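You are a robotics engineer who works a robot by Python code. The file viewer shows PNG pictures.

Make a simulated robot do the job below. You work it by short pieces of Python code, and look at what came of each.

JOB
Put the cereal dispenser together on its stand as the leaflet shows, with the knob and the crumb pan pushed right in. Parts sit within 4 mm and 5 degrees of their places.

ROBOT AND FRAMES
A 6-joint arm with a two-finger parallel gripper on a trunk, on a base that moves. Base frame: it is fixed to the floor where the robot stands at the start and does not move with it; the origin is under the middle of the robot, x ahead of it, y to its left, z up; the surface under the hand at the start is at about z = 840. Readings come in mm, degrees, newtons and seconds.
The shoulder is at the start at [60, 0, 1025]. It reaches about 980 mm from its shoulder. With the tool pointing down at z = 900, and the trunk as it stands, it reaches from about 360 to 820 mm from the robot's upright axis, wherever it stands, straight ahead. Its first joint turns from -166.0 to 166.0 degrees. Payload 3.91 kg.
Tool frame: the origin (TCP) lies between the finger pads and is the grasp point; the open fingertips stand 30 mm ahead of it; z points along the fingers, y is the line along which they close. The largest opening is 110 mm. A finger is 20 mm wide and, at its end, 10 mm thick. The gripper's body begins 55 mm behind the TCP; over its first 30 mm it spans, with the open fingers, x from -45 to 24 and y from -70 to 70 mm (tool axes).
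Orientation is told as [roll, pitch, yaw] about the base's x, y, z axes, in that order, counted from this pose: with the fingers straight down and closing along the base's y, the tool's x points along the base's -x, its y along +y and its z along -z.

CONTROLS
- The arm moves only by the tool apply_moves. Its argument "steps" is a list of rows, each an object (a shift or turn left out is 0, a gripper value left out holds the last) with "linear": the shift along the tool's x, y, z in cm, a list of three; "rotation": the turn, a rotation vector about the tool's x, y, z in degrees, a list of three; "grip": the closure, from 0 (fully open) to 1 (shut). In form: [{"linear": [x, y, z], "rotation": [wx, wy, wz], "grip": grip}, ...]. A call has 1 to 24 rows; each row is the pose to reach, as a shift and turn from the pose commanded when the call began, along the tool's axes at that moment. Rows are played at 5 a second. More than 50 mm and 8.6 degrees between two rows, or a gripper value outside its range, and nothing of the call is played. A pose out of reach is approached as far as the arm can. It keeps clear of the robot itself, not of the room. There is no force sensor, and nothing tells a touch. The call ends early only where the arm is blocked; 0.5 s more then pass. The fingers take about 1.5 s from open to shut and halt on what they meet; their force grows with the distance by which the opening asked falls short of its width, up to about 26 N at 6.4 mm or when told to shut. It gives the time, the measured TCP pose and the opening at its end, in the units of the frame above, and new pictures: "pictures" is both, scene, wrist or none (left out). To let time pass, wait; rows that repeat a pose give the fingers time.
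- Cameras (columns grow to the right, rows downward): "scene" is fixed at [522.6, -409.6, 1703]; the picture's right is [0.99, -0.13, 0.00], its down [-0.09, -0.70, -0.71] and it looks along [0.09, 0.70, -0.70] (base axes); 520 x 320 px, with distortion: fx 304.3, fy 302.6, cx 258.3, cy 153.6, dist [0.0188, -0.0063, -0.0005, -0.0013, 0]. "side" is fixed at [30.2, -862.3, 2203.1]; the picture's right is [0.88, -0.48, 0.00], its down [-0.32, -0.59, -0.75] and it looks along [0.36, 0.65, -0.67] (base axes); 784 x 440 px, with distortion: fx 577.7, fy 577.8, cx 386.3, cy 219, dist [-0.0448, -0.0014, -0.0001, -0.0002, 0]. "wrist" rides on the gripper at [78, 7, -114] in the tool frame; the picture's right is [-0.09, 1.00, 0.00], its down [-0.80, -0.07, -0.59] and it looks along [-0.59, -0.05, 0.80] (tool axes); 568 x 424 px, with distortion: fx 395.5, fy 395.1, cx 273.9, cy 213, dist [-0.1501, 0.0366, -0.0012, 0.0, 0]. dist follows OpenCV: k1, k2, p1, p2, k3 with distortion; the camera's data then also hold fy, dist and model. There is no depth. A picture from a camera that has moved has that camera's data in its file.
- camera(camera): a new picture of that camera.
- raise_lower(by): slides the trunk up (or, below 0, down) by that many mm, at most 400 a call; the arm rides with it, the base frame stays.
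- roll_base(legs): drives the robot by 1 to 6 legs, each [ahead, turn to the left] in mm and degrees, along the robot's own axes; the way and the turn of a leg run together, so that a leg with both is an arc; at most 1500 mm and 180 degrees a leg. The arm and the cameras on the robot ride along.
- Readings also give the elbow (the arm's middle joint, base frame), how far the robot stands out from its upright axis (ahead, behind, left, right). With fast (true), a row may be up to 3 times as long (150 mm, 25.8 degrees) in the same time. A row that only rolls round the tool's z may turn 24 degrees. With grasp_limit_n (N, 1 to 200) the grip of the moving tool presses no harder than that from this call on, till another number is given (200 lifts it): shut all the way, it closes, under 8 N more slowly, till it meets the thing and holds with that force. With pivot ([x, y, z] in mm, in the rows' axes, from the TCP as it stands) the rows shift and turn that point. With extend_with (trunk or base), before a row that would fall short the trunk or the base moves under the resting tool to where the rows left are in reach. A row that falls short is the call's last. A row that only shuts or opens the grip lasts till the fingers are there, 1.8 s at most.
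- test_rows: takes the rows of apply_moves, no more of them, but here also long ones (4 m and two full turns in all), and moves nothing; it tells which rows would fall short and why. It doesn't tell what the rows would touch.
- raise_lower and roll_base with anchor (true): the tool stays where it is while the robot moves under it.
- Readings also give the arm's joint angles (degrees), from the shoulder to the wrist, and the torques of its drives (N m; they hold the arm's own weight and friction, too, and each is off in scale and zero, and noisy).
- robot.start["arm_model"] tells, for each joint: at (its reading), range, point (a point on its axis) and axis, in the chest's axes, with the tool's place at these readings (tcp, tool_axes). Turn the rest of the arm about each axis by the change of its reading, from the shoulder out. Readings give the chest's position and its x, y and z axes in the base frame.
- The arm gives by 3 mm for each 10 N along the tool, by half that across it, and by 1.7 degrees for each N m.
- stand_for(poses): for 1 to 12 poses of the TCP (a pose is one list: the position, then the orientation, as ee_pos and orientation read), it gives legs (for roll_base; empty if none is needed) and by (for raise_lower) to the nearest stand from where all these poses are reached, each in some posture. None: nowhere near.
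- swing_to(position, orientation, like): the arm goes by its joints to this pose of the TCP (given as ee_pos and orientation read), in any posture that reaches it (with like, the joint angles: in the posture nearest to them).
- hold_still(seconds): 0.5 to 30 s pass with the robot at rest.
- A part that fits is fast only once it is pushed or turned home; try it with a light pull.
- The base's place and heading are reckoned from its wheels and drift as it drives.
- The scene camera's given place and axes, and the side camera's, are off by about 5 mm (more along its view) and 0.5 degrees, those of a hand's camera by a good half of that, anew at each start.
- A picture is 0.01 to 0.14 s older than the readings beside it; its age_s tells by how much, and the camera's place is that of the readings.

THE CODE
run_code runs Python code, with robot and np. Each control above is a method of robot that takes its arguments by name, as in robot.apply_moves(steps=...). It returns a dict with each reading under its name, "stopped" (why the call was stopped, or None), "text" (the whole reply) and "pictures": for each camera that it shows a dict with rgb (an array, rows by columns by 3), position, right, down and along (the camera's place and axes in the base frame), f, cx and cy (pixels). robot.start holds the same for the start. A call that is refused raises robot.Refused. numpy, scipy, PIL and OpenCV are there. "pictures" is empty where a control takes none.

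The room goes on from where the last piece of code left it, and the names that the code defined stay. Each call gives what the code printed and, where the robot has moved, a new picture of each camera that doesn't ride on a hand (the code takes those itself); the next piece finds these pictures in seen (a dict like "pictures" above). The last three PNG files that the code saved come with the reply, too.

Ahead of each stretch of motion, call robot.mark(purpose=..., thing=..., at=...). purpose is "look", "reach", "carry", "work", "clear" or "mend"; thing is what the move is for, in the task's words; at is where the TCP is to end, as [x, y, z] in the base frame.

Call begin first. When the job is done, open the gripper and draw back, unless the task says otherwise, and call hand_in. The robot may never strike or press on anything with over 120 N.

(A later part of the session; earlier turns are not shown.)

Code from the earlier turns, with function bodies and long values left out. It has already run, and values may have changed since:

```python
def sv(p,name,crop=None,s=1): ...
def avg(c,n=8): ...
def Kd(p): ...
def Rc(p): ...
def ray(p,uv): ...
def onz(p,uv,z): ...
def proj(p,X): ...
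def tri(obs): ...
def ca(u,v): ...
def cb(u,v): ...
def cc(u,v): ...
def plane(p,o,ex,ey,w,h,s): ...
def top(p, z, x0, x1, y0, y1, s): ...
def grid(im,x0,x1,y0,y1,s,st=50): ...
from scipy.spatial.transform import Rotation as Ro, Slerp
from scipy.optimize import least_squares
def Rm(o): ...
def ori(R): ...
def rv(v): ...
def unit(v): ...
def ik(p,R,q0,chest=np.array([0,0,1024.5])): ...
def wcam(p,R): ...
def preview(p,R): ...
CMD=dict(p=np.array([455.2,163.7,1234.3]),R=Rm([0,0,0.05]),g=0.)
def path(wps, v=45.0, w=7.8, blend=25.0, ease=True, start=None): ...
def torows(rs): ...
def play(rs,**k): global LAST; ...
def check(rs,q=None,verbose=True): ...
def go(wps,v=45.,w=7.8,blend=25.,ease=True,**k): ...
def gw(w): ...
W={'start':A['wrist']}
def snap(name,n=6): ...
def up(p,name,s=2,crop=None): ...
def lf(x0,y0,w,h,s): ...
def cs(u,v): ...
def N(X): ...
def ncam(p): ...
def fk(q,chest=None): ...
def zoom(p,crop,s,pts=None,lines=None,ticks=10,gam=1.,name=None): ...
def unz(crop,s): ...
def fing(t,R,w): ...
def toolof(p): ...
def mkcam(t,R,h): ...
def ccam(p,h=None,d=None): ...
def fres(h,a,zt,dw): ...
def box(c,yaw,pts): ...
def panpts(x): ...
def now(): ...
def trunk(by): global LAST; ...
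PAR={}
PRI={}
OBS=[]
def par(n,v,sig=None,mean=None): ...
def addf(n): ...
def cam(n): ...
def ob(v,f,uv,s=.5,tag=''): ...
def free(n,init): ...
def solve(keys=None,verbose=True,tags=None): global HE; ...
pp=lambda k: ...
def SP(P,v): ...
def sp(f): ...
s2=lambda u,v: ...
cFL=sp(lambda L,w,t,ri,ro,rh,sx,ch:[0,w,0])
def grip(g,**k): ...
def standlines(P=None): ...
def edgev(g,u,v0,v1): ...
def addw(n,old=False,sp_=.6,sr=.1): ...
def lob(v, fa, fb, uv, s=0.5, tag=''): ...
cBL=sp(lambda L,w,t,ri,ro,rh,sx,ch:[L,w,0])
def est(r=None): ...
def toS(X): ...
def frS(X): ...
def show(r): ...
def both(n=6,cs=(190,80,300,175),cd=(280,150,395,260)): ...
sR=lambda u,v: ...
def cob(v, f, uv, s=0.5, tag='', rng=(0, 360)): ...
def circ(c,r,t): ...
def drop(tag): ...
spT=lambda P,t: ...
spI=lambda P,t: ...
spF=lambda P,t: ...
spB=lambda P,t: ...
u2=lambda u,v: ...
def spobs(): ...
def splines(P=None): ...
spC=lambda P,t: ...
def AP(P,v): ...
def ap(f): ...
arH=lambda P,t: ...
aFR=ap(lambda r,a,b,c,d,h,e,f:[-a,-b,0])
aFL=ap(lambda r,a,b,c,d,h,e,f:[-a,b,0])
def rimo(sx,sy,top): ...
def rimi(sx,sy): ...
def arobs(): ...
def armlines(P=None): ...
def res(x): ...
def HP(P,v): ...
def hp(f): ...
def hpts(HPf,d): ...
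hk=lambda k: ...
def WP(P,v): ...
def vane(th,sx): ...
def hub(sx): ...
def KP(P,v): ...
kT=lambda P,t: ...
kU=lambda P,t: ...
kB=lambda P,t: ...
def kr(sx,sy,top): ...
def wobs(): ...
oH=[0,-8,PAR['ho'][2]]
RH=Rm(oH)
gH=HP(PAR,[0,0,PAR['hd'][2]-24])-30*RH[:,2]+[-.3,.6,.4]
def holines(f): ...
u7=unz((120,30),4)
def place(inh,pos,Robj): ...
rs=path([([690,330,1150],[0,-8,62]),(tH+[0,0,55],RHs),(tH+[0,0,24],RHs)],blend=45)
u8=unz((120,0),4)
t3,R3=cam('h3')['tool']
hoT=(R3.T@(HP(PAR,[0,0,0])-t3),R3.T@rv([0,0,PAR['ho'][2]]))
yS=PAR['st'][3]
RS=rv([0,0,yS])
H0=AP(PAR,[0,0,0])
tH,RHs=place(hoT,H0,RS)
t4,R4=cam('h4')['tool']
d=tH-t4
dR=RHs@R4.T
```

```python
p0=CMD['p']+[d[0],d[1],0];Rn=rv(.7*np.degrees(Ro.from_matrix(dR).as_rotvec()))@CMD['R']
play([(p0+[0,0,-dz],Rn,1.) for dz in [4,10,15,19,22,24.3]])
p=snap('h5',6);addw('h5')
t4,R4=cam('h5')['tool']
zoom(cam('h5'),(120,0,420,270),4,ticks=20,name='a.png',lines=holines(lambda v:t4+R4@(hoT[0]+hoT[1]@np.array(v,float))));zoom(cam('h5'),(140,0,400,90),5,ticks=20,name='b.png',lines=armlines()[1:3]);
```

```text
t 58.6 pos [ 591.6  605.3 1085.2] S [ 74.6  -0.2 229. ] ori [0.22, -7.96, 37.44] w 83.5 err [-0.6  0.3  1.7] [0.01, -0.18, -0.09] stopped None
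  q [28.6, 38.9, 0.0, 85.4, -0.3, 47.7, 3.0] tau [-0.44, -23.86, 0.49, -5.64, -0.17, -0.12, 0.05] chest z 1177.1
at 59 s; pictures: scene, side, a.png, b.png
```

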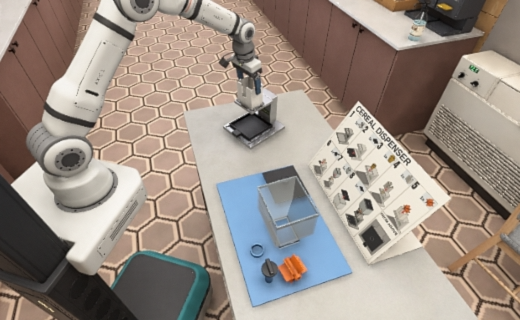

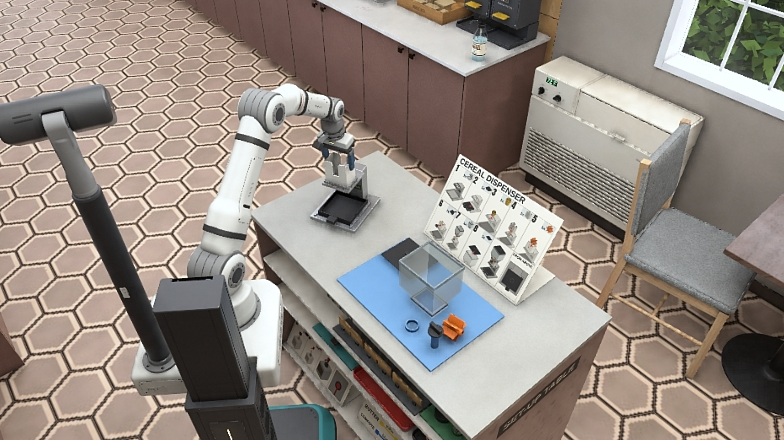

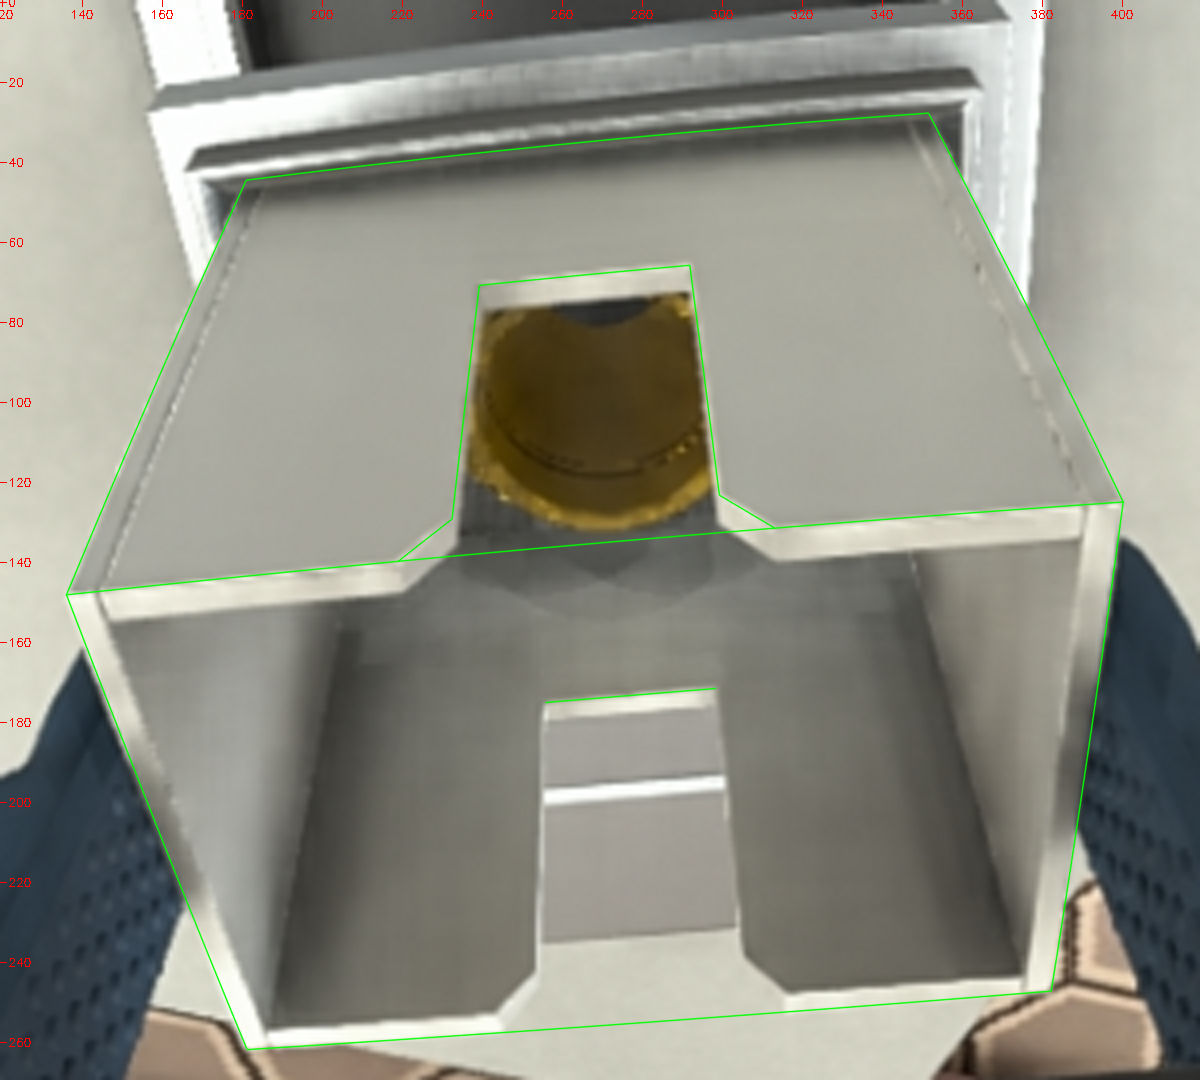

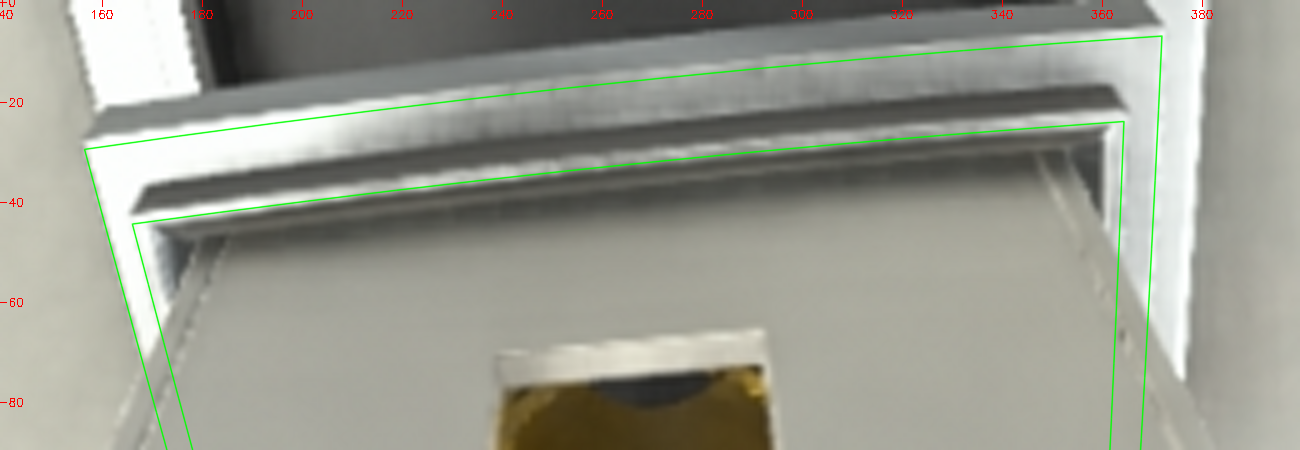

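```python
robot.mark(purpose='clear',thing='housing',at=(CMD['p']+[0,0,60]).tolist())
p0=CMD['p']+[0,0,1]
play([(p0,CMD['R'],gw(98))])
p=snap('h6',8);addw('h6')
par('hs',[0,0,0,0],[2,2,2,2])
def HS(P,v): return AP(P,np.array(v,float)@rv([0,0,P['hs'][3]]).T+P['hs'][:3])
zoom(cam('h6'),(120,0,420,270),4,ticks=20,name='b.png')
oW=[0,-8,PAR['wh'][3]];RW=Rm(oW);gW=PAR['wh'][:3]+[0,0,29.1-12]-30*RW[:,2]
robot.mark(purpose='reach',thing='wheel',at=gW.tolist())
rs=path([(p0+[0,0,48],None,gw(98)),([645,320,1125],[0,-8,66],gw(75)),([672,10,1095],[0,-8,106],gw(60)),(gW-75*RW[:,2],oW,gw(60))],blend=45);check(rs);play(rs)
p=snap('w1',10);addw('w1')
def whlines(f,d=None):
    R_,L_,rh,Lh,rb=PAR['wd'];o=[]
    for th in range(0,360,60):
        c_,s_=np.cos(np.radians(th)),np.sin(np.radians(th));o.append([f([-L_,rh*c_,rh*s_]),f([-L_,R_*c_,R_*s_]),f([L_,R_*c_,R_*s_]),f([L_,rh*c_,rh*s_])])
    t=np.radians(np.linspace(0,360,25));o.append([f([-Lh,rh*np.cos(a),rh*np.sin(a)]) for a in t]);o.append([f([-Lh,rb*np.cos(a),rb*np.sin(a)]) for a in t[::4]])
    return o
zoom(cam('w1'),(150,0,550,200),3,ticks=20,name='a.png',lines=whlines(lambda v:WP(PAR,v)));zoom(cam('w1'),(195,0,345,140),8,name='c.png');
```

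```text
t 59.3 pos [ 591.9  605.8 1084.2] S [ 75.2  -0.1 228. ] ori [0.45, -7.61, 37.39] w 98.6 err [-0.2  0.7 -0.3] [-0.02, 0.23, -0.11] stopped None
  q [28.7, 39.1, 0.0, 85.1, 0.1, 48.2, 2.7] tau [-0.68, -26.83, -0.04, -5.55, 0.08, -0.17, 0.05] chest z 1177.0
19 rows; qmin [  28.7   26.7   81.1   -0.    48.2 -141.4    0. ] qmax [93.2 49.1 99.9 10.  60.9  2.5  0. ] maxstep [ 4.7  4.3  3.9  1.4  2.3 10.4  0. ] end [  93.2   49.1   81.1    6.5   56.  -141.4    0. ]
t 63.7 pos [676.8 -37.8 998.1] S [-251.9 -560.8  142. ] ori [-0.26, -8.16, 113.04] w 60.0 err [ 1.5  1.4 -0.1] [0.25, -0.18, -0.25] stopped None
  q [93.0, 49.3, 0.0, 80.6, 6.8, 56.0, -141.3] tau [-0.85, -28.38, -0.02, -5.45, 0.1, 0.02, 0.07] chest z 1177.1
at 64 s; pictures: scene, side, b.png, a.png, c.png
```

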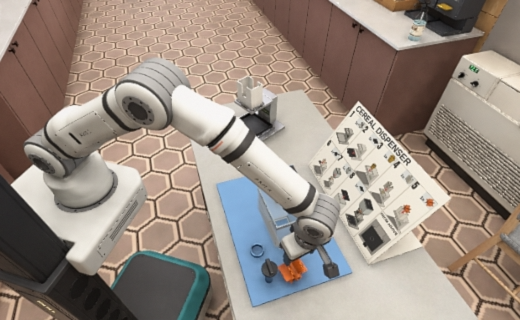

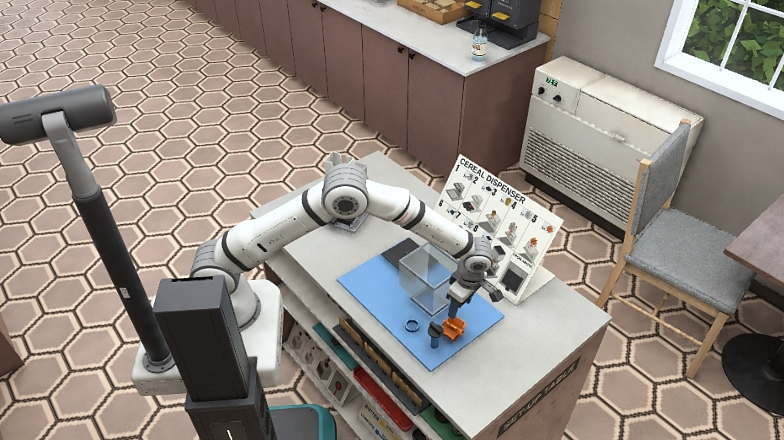

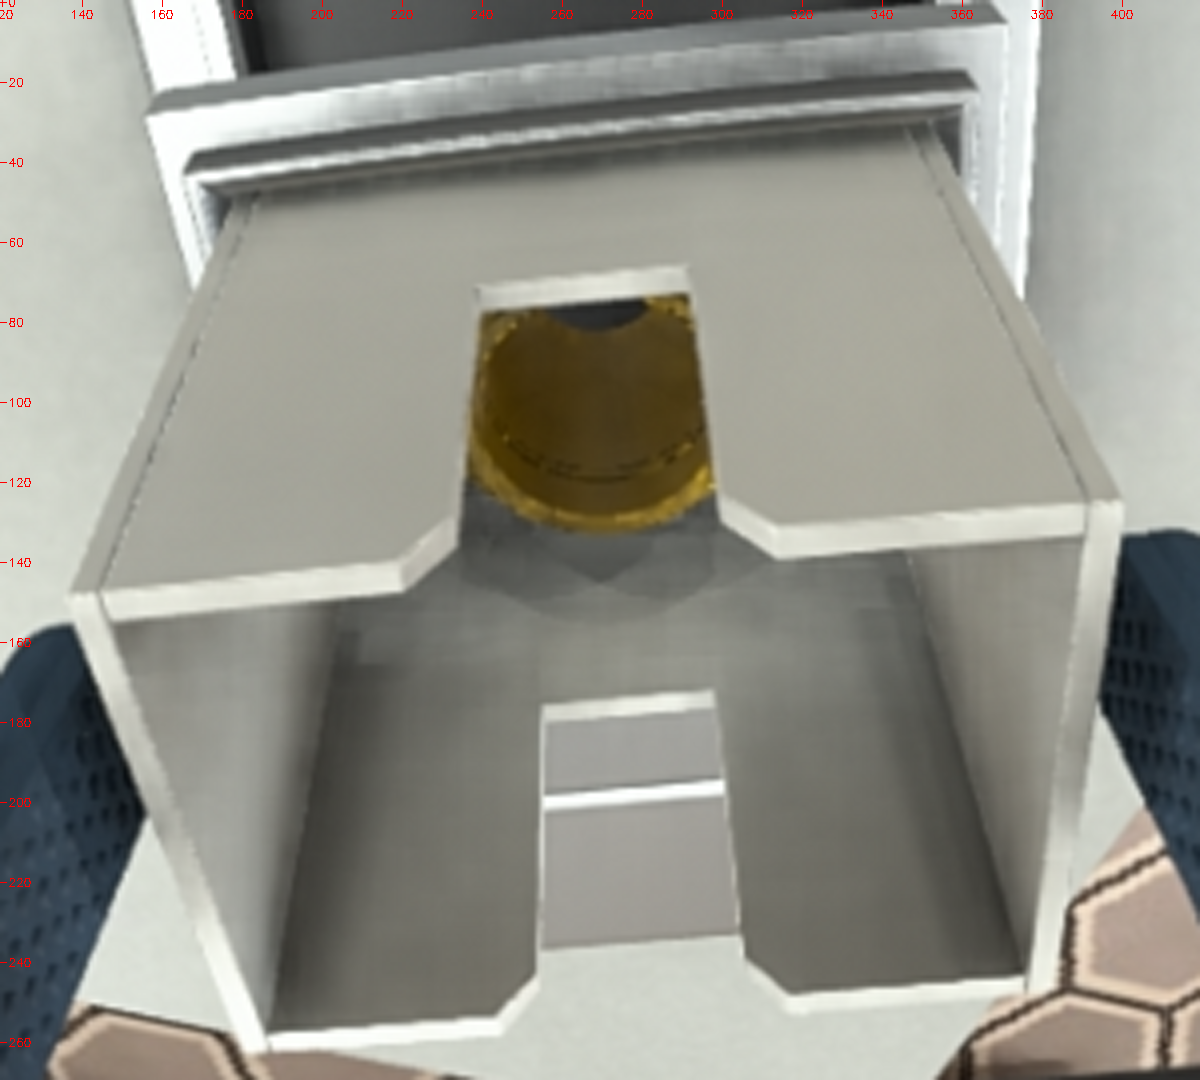

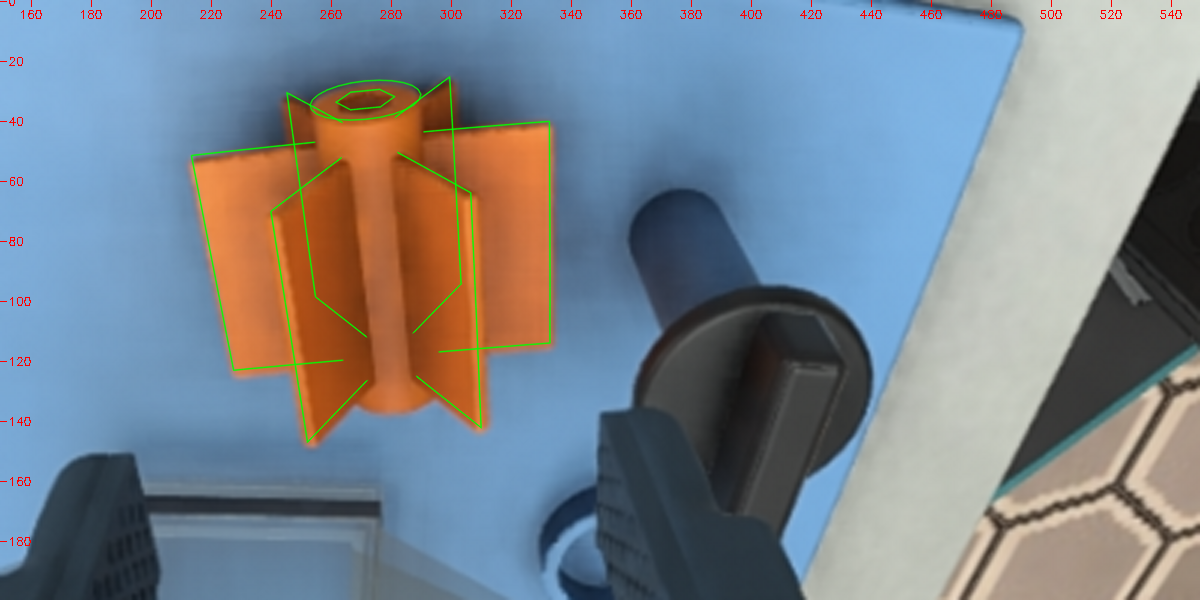

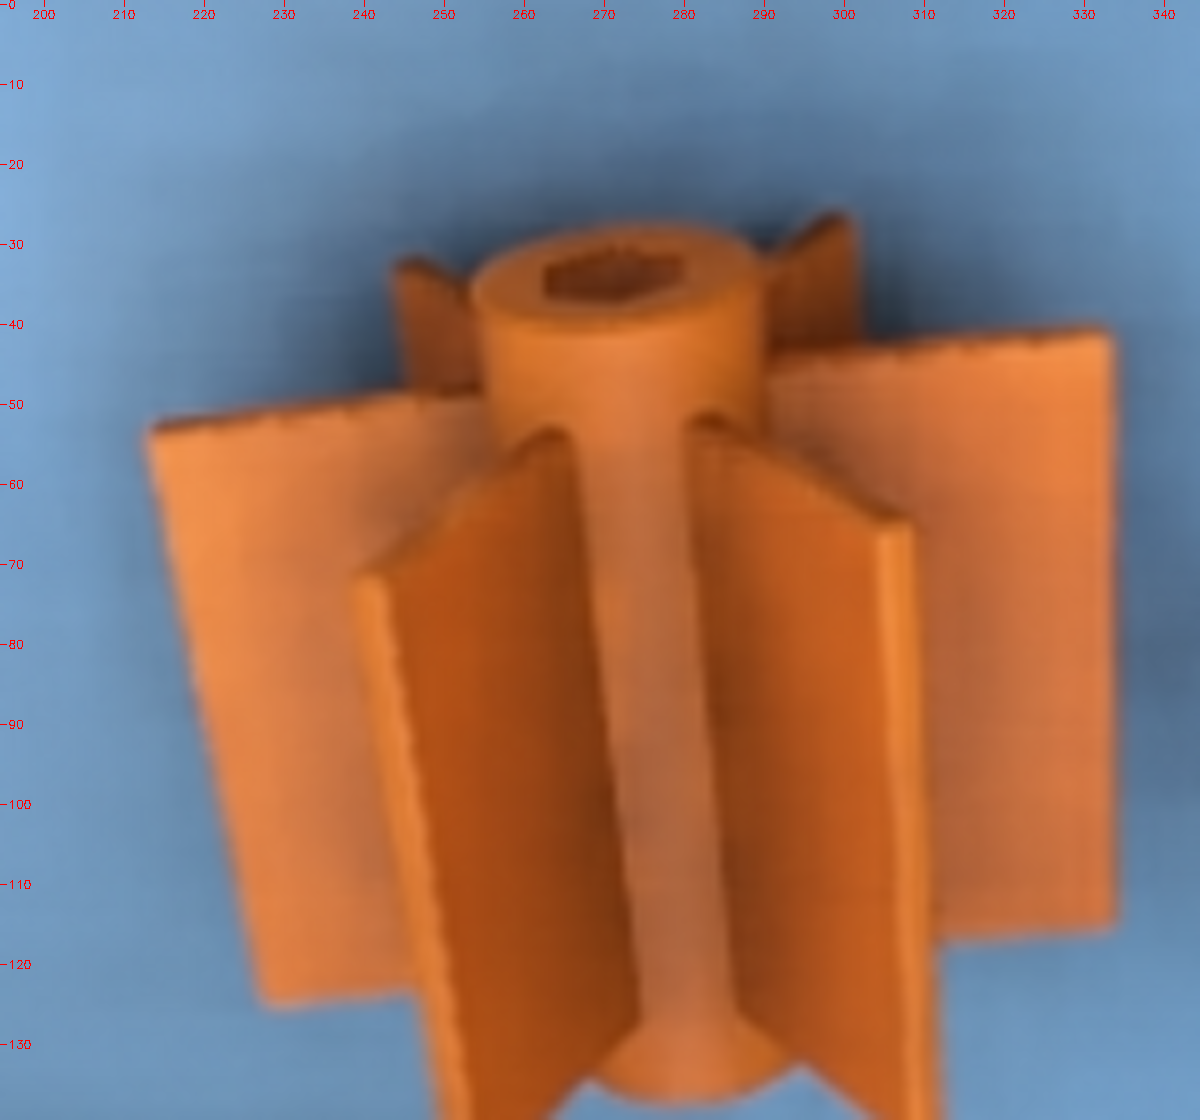

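```python
u9=unz((195,0),8)
OBS[:]=[o for o in OBS if o[4]!='wh:b'];PRI['wd']=(np.array([33.5,24,10,31,5.5]),np.array([5,5,5,5,.1]))
for th,sx,uv in [(0,-1,(1114,331)),(0,1,(1116,926)),(60,-1,(893,522)),(120,-1,(371,570)),(180,-1,(146,429)),(180,1,(262,1008)),(240,-1,(405,262)),(300,-1,(843,214))]: ob('w1',vane(th,sx),u9(*uv),.8,'wh2:%d'%th)
ob('w1',lambda P:WP(P,[-P['wd'][3],0,0]),u9(614,275),.5,'wh2:c');cob('w1',hub(-1),[u9(472,292),u9(765,262),u9(615,329),u9(635,224)],.6,'wh2:h');cob('w1',hub(1),[u9(690,1104)],.6,'wh2:h')
# housing on the stand
for k,uv in dict(NR=(69,594),NL=(1122,499),FR=(247,1052),FL=(1050,990),iNR=(109,623),iNL=(1082,536),iFR=(268,1033),iFL=(1023,975),sNR=(476,287),sNL=(688,264),sFR=(542,706),sFL=(712,690),cNR=(398,562),cNL=(776,526)).items():
    ob('h6',(lambda k:lambda P:hpts(lambda v:HS(P,v),P['hd'])[k])(k),u8(*uv),.6,'hs:'+k)
for f,uv in [(aFR,(145,117)),(aFL,(1007,22)),(rimo(-1,-1,0),(194,154)),(rimo(-1,1,0),(964,70)),(rimo(-1,-1,1),(184,175)),(rimo(-1,1,1),(977,90))]: ob('h6',f,u8(*uv),.5,'ar2:p')
solve(verbose=False)
for k in ['he','st','ar','hs','hd','wh','wd','kn','v_w1','v_h6']: print(k,PAR[k].round(2).tolist())
zoom(W['h2'],(435,12,505,56),14,name='a.png',gam=.7);zoom(cam('w1'),(350,55,450,185),8,name='b.png',gam=.6);
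```

```text
he [0.93, -0.08, 3.55, -0.05, -0.02, -0.3]
st [532.22, 559.68, 856.34, 37.8]
ar [78.75, -0.07, 133.31, 19.08, 38.67, 51.73, 33.39, 46.76, 7.59, 30.41, 42.68]
hs [0.17, -0.14, 0.49, -0.4]
hd [28.96, 41.77, 89.25, 2.92, 10.8, 10.61, 39.04, 39.18, 14.7, 5.45]
wh [669.34, -25.75, 877.5, 113.37, -0.02]
wd [33.63, 23.84, 10.03, 30.93, 5.5]
kn [603.29, -38.14, 918.09, 104.3]
v_w1 [0.18, -0.2, -0.38, -0.04, -0.02, -0.01]
v_h6 [0.56, -0.03, 0.48, 0.03, 0.02, -0.05]
at 64 s; pictures: a.png, b.png
```

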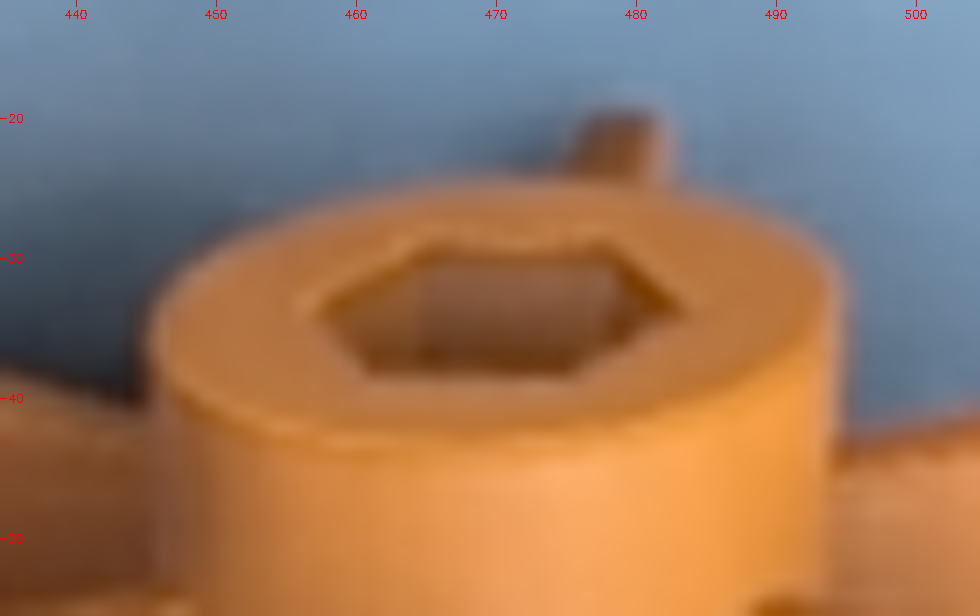

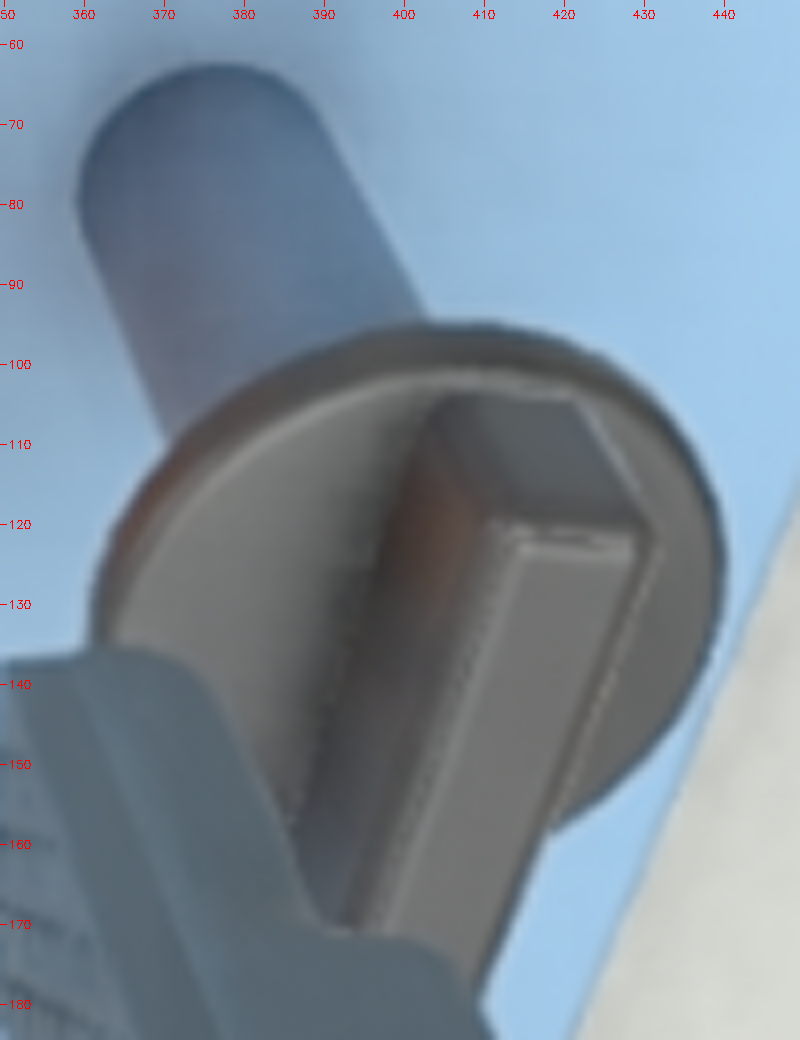

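```python
addw('h2');c=cam('h2');ub=unz((435,12),14)
Rw=rv([0,0,PAR['wh'][3]]);o=WP(PAR,[-PAR['wd'][3],0,0])
Q=[]
for uv in [(312,318),(425,243),(610,243),(690,308),(575,382),(368,378)]:
    v=ray(c,ub(*uv));X=c['position']+v*((o-c['position'])@Rw[:,0])/(v@Rw[:,0]);Q.append((X-o)@Rw)
Q=np.array(Q);Q-=Q.mean(0);print(np.hypot(Q[:,1],Q[:,2]),np.degrees(np.arctan2(Q[:,2],Q[:,1])))
tw,Rw1=cam('w1')['tool'];off=tw-CMD['p'];print(off)
oW=[0,-8,PAR['wh'][3]];RW=Rm(oW);gW=PAR['wh'][:3]+[0,0,29.1-12]-30*RW[:,2]
go([(gW-off*.8-35*RW[:,2],oW,gw(44)),(gW-off*.8,oW,gw(44))],v=20,blend=0)
p=snap('w2',6);addw('w2')
zoom(cam('w2'),(150,30,500,260),3,ticks=20,name='a.png',lines=whlines(lambda v:WP(PAR,v)));print((PAR['wh'][:3]-cam('w2')['tool'][0])@Rw)
```

```text
[5.4 5.9 5.8 5.6 5.9 5.8] [-155.8  -88.9  -32.6   27.2   89.9  151.4]
[ 1.6  1.2 -0.5]
t 65.0 pos [671.6 -28.9 924.5] S [-250.6 -550.5   68.1] ori [-0.25, -8.11, 113.35] w 43.5 err [ 1.9  1.6 -0.3] [0.2, -0.18, -0.06] stopped None
  q [92.5, 55.1, 0.0, 82.6, 7.6, 48.3, -142.4] tau [-1.23, -30.17, 0.46, -4.32, 0.19, 0.05, 0.0] chest z 1177.1
[  3.8   0.8 -47. ]
at 65 s; pictures: scene, side, a.png
```

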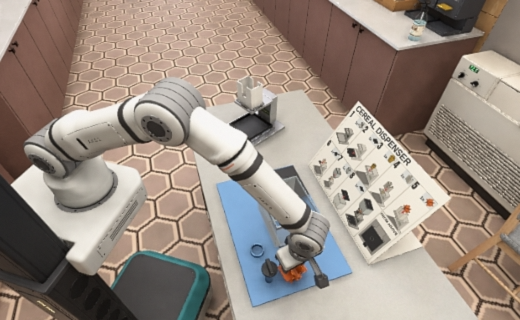

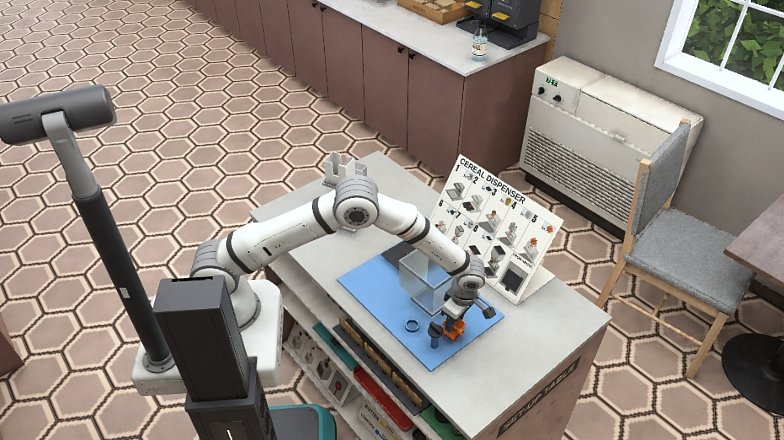

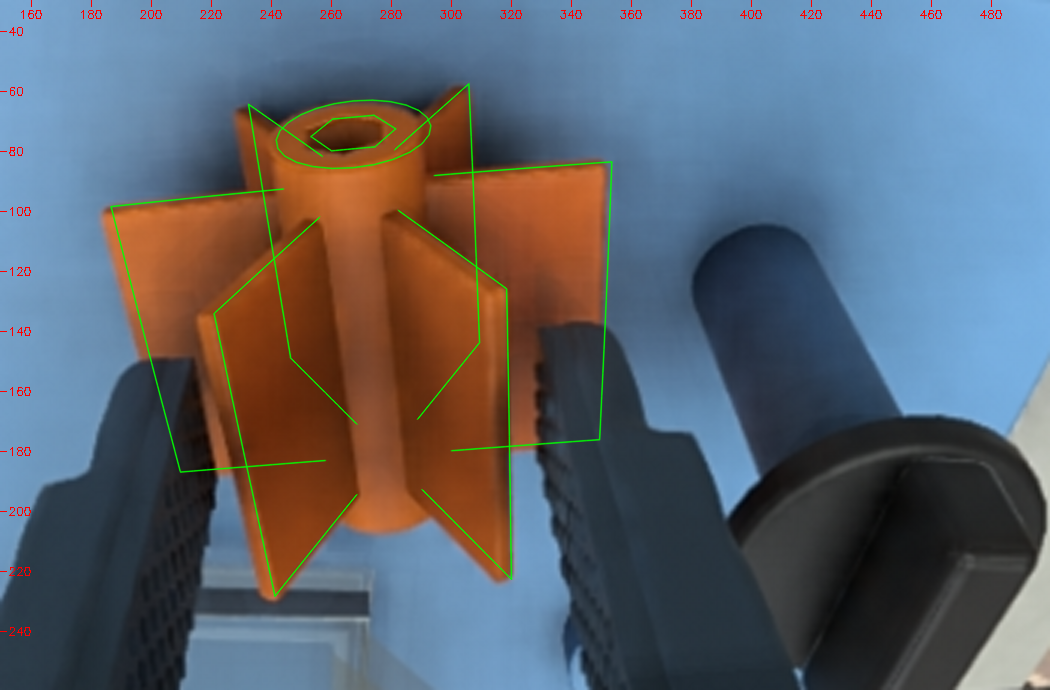

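```python
grip(1.)
p=snap('w3',6);addw('w3')
t3,R3=cam('w3')['tool'];whT=(R3.T@(PAR['wh'][:3]-t3)*[1,0,1],R3.T@Rw)
def wheelpose(P): return HS(P,[0,0,P['hd'][6]+P['wd'][2]]),rv([0,0,P['st'][3]+P['hs'][3]])
tW,RWs=place(whT,*wheelpose(PAR));print(tW,ori(RWs))
robot.mark(purpose='carry',thing='wheel',at=tW.tolist())
p0=CMD['p'].copy()
rs=path([(p0+[3,-7,70],None),([676,-20,1125],[0,-8,106]),([650,320,1180],[0,-8,68]),(tW+[0,0,112],RWs),(tW+[0,0,84],RWs)],blend=45);check(rs);play(rs)
p=snap('w4',10);addw('w4')
t4,R4=cam('w4')['tool']
zoom(cam('w4'),(120,0,420,270),4,ticks=20,name='a.png',lines=holines(lambda v:HS(PAR,v))+whlines(lambda v:t4+R4@(whT[0]+whT[1]@np.array(v,float))));zoom(cam('w4'),(120,0,420,270),4,ticks=20,name='b.png');
```

```text
t 66.0 pos [671.7 -28.9 924.3] S [-250.5 -550.6   68. ] ori [-0.26, -8.11, 113.36] w 35.3 err [ 2.   1.6 -0.4] [0.2, -0.19, -0.05] stopped None
  q [92.5, 55.2, 0.0, 82.5, 7.6, 48.3, -142.4] tau [-0.84, -28.93, 0.05, -4.72, 0.04, 0.03, 0.02] chest z 1177.1
[ 591.5  605.7 1086. ] [-0.3 -8.1 37.4]
21 rows; qmin [  28.3   23.7   80.2   -0.8   50.3 -142.     0. ] qmax [92.9 53.  95.3  9.3 65.9  3.6  0. ] maxstep [ 4.8  3.8  4.1  1.5  4.2 10.1  0. ] end [28.3 33.5 80.6 -0.8 57.8  3.6  0. ]
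t 70.6 pos [ 592.   604.8 1170.1] S [ 74.9  -1.  313.7] ori [-0.16, -8.28, 37.13] w 35.3 err [ 0.5 -0.9  0. ] [0.18, -0.08, -0.25] stopped None
  q [28.5, 33.6, 0.0, 80.6, -0.8, 57.6, 3.6] tau [0.17, -25.72, 0.27, -6.29, 0.05, -0.21, 0.03] chest z 1177.1
at 71 s; pictures: scene, side, a.png, b.png
```

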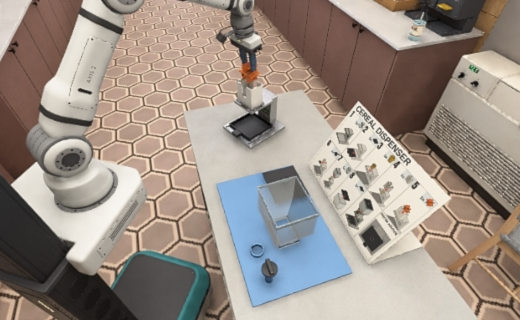

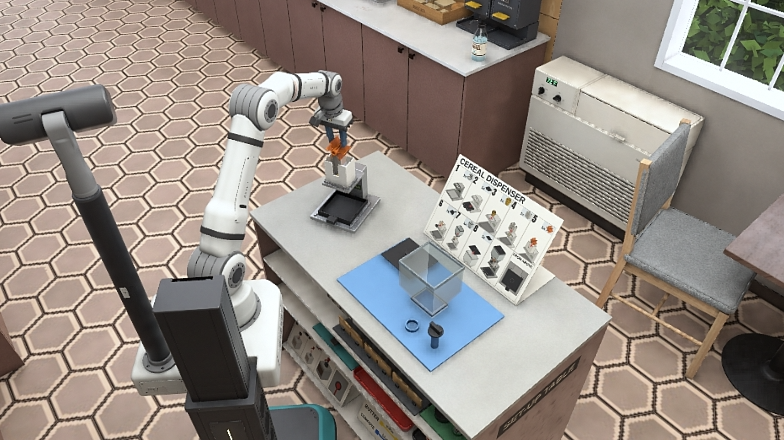

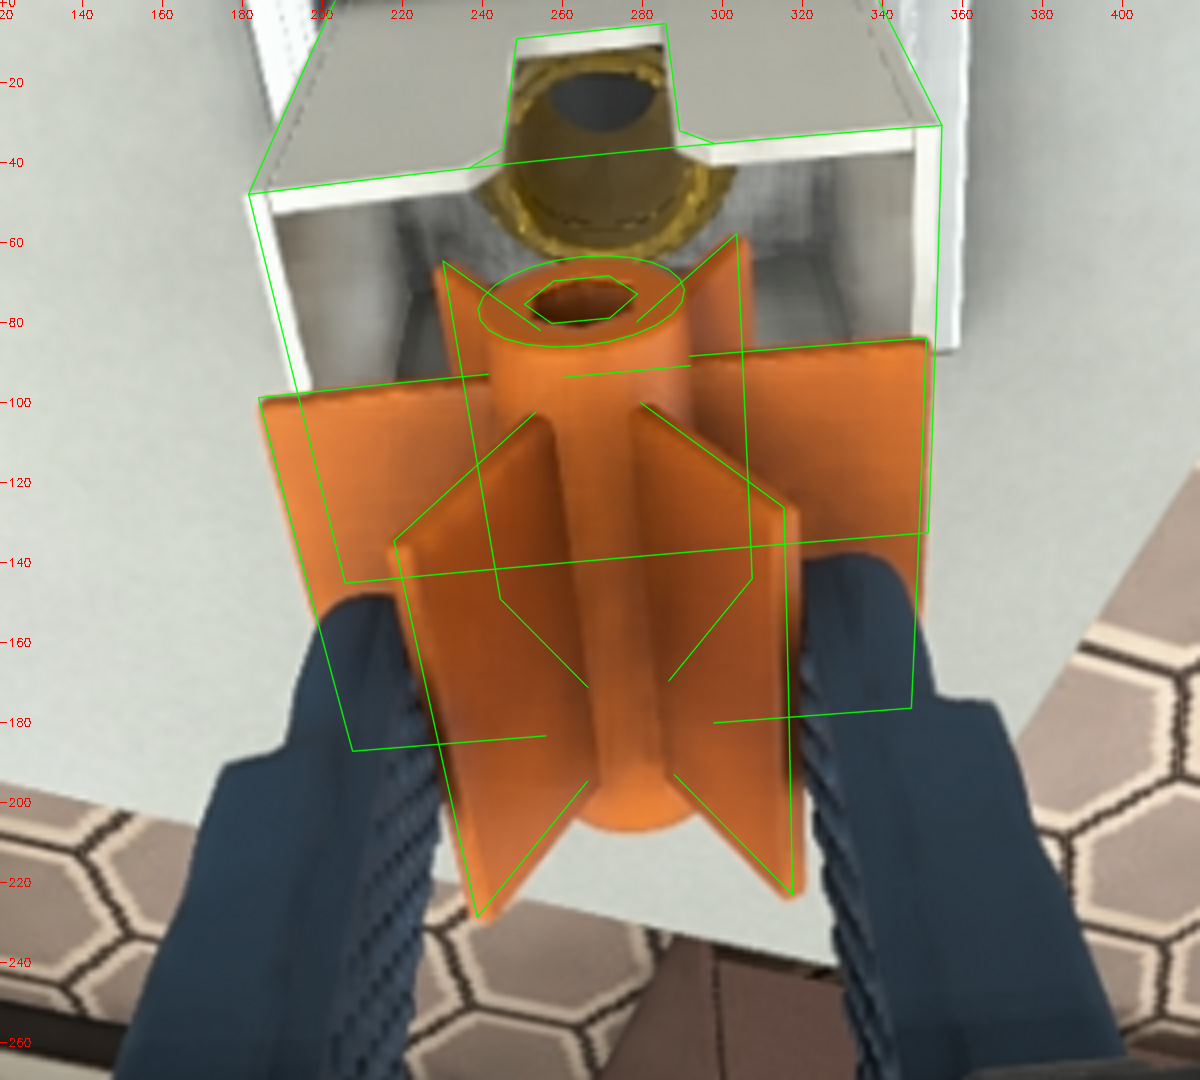

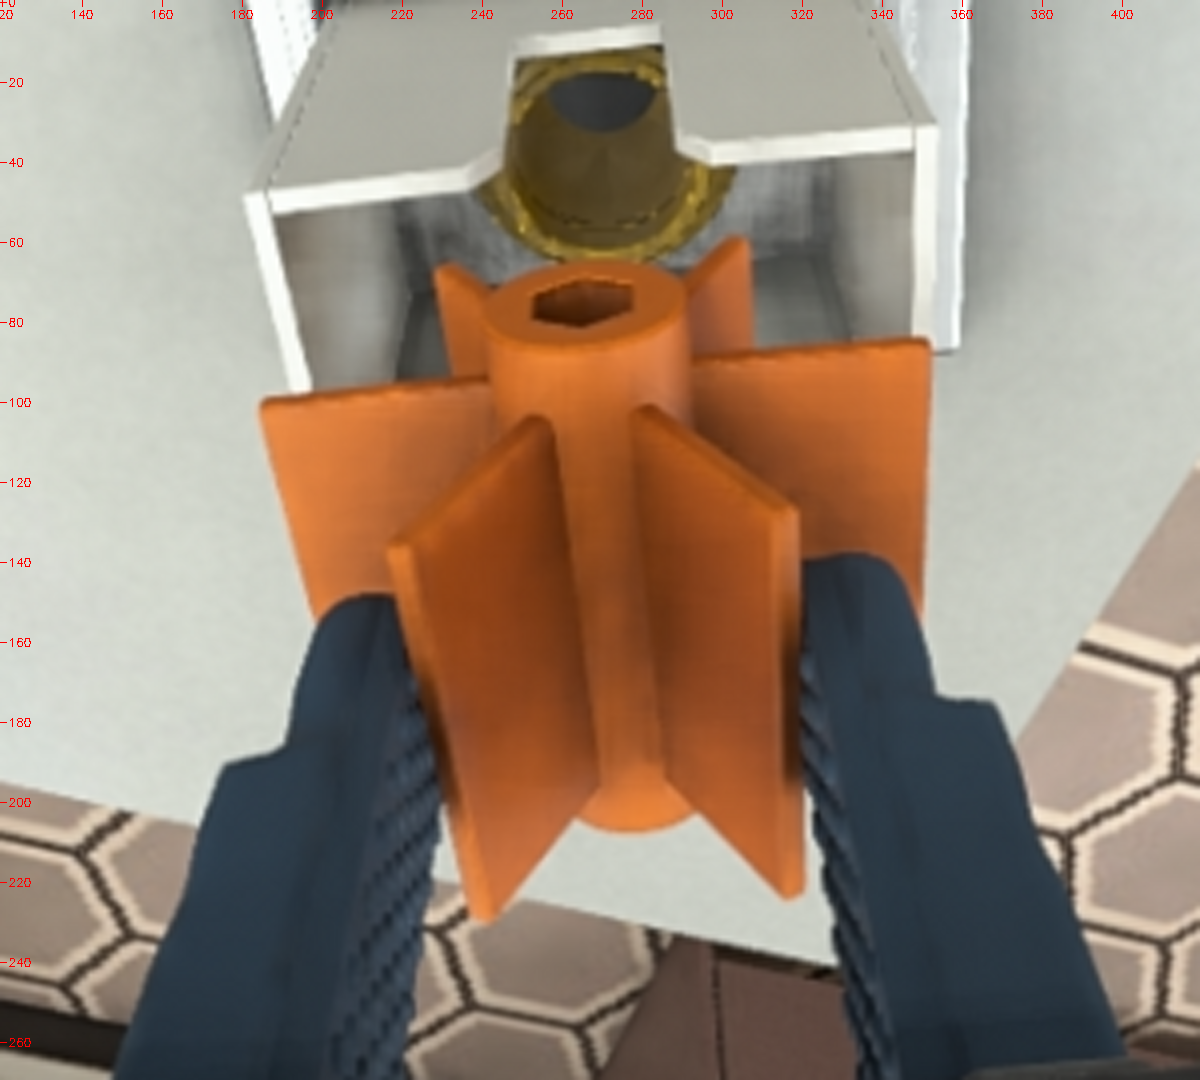

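```python
hsk=lambda k:(lambda P:hpts(lambda v:HS(P,v),P['hd'])[k])
for k,uv in dict(NR=(244,194),NL=(938,124),iNR=(274,215),iNL=(913,149),sNR=(513,38),sNL=(661,24),cNR=(466,169),cNL=(710,145)).items(): ob('w4',hsk(k),u8(*uv),.6,'hs:'+k)
ob('w4',cBL,u8(962,350),.7,'ar2:b')
solve(verbose=False)
for k in ['he','st','ar','hs','v_w4']: print(k,PAR[k].round(2).tolist())
def fitpose(c,model,uvs,t0,R0_,sig=(3,3,3,3,3,3),px=.7):
    model=np.array(model,float);uvs=np.array(uvs,float)
    def res(x): return np.r_[(proj(c,model@(R0_@rv(x[3:])).T+t0+R0_@x[:3])-uvs).ravel()/px,x/np.array(sig)]
    s=least_squares(res,np.zeros(6));print('fit',s.x.round(2).tolist(),'+-',np.sqrt(np.diag(np.linalg.inv(s.jac.T@s.jac))),'res',np.abs(s.fun[:-6]*px).max().round(2))
    return t0+R0_@s.x[:3],R0_@rv(s.x[3:])
R_,L_,rh,Lh,rb=PAR['wd']
vn=lambda th,sx:[sx*L_,R_*np.cos(np.radians(th)),R_*np.sin(np.radians(th))]
whM=[vn(0,-1),vn(60,-1),vn(60,1),vn(120,-1),vn(120,1),vn(180,-1),vn(240,-1),vn(300,-1),[-Lh,0,0]]
whU=[u8(*x) for x in [(931,339),(785,510),(791,898),(400,546),(485,921),(259,401),(446,266),(738,237),(583,302)]]
c=cam('w4');t4,R4=c['tool']
tw,Rw_=fitpose(c,whM,whU,t4+R4@whT[0],R4@whT[1],sig=(1,1,1,1,1,1))
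whT=(R4.T@(tw-t4),R4.T@Rw_)
tW,RWs=place(whT,*wheelpose(PAR));d=tW-t4;dR=RWs@R4.T;RS=rv([0,0,PAR['st'][3]]);print(d@RS,np.degrees(Ro.from_matrix(dR).as_rotvec())@RS)
```

```text
he [0.92, -0.08, 3.56, -0.05, -0.02, -0.3]
st [532.25, 559.7, 856.32, 37.81]
ar [78.68, -0.12, 133.4, 19.08, 38.66, 51.71, 33.38, 46.74, 7.59, 30.4, 42.67]
hs [0.19, -0.18, 0.42, -0.38]
v_w4 [-0.18, 0.25, -0.05, 0.0, -0.0, -0.04]
fit [0.41, 0.31, 0.14, -0.05, -0.06, 0.15] +- [0.2 0.1 0.4 0.3 0.3 0.2] res 1.26
[ -0.2   0.3 -84.1] [-0.   0.2  0.2]
at 71 s; pictures: none, as the robot has not moved
```

```python
p0=CMD['p']+[d[0],d[1],0];Rn=rv(.7*np.degrees(Ro.from_matrix(dR).as_rotvec()))@CMD['R'];zW=CMD['p'][2]+d[2]
play([(p0+[0,0,-dz],Rn,1.) for dz in [5,13,22,31,40,49,58,66,72]])
p=snap('w5',8);addw('w5')
t4,R4=cam('w5')['tool']
zoom(cam('w5'),(120,0,420,270),4,ticks=20,name='a.png',lines=holines(lambda v:HS(PAR,v)));
```

```text
t 72.9 pos [ 590.3  604.5 1098.3] S [ 73.3  -0.2 242. ] ori [-0.2, -8.26, 37.22] w 35.3 err [-0.9 -1.3  0.3] [0.26, -0.2, -0.27] stopped None
  q [28.5, 37.6, 0.0, 85.6, -0.9, 48.7, 3.7] tau [-0.86, -26.79, 0.0, -6.22, -0.16, -0.11, 0.07] chest z 1177.1
at 73 s; pictures: scene, side, a.png
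```

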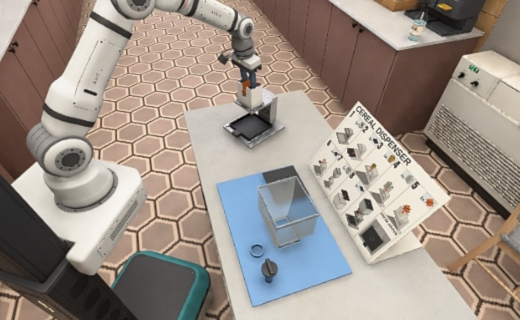

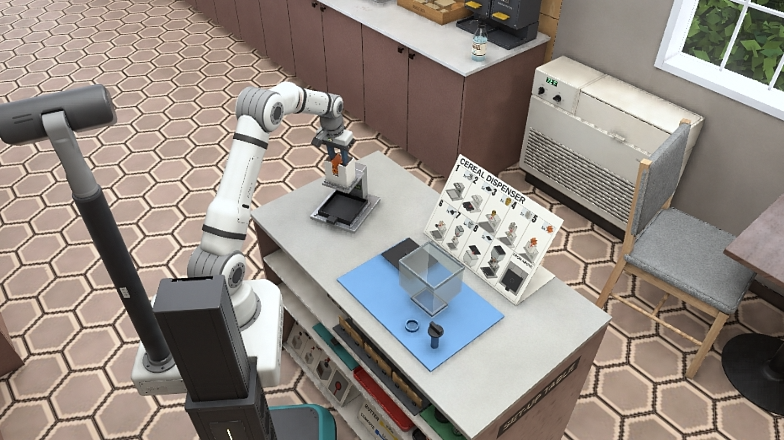

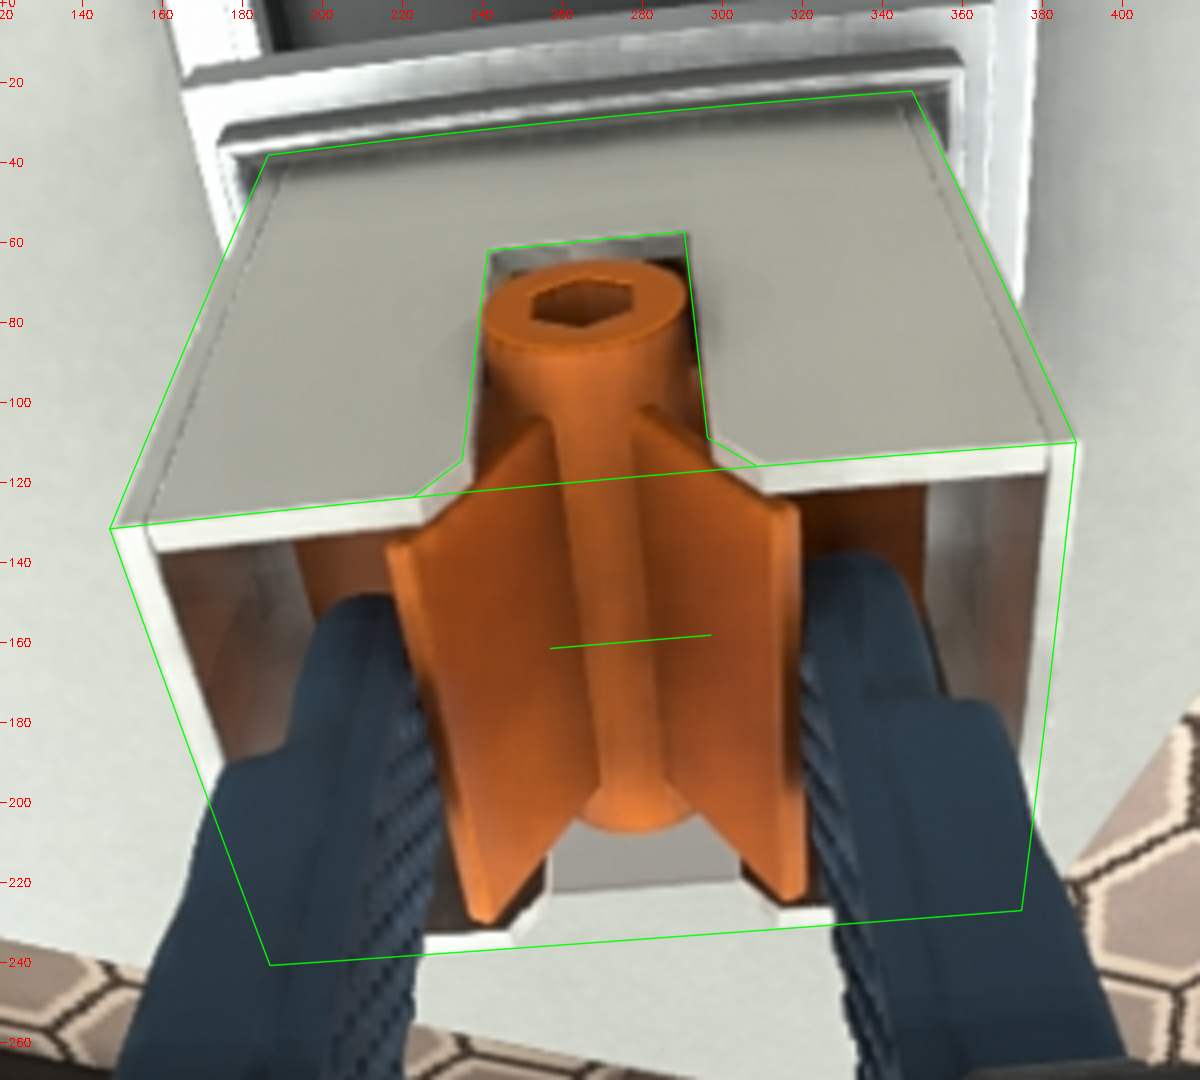

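```python
p0=CMD['p']+RS@[.8,.4,0]
play([(np.r_[p0[:2],zW+dz],CMD['R'],1.) for dz in [8,4,1.5,-.6]])
p=snap('w6',6);addw('w6')
zoom(cam('w6'),(120,0,420,270),3,ticks=20,name='a.png');
```

```text
t 74.0 pos [ 591.3  605.7 1085.5] S [ 74.9   0.2 229.2] ori [-0.17, -8.27, 37.2] w 35.3 err [-0.2 -0.9  0.2] [0.28, -0.18, -0.29] stopped None
  q [28.3, 38.7, 0.0, 85.7, -0.9, 47.5, 3.9] tau [-0.88, -25.22, 0.0, -6.05, -0.08, -0.07, 0.04] chest z 1177.1
at 74 s; pictures: scene, side, a.png
```

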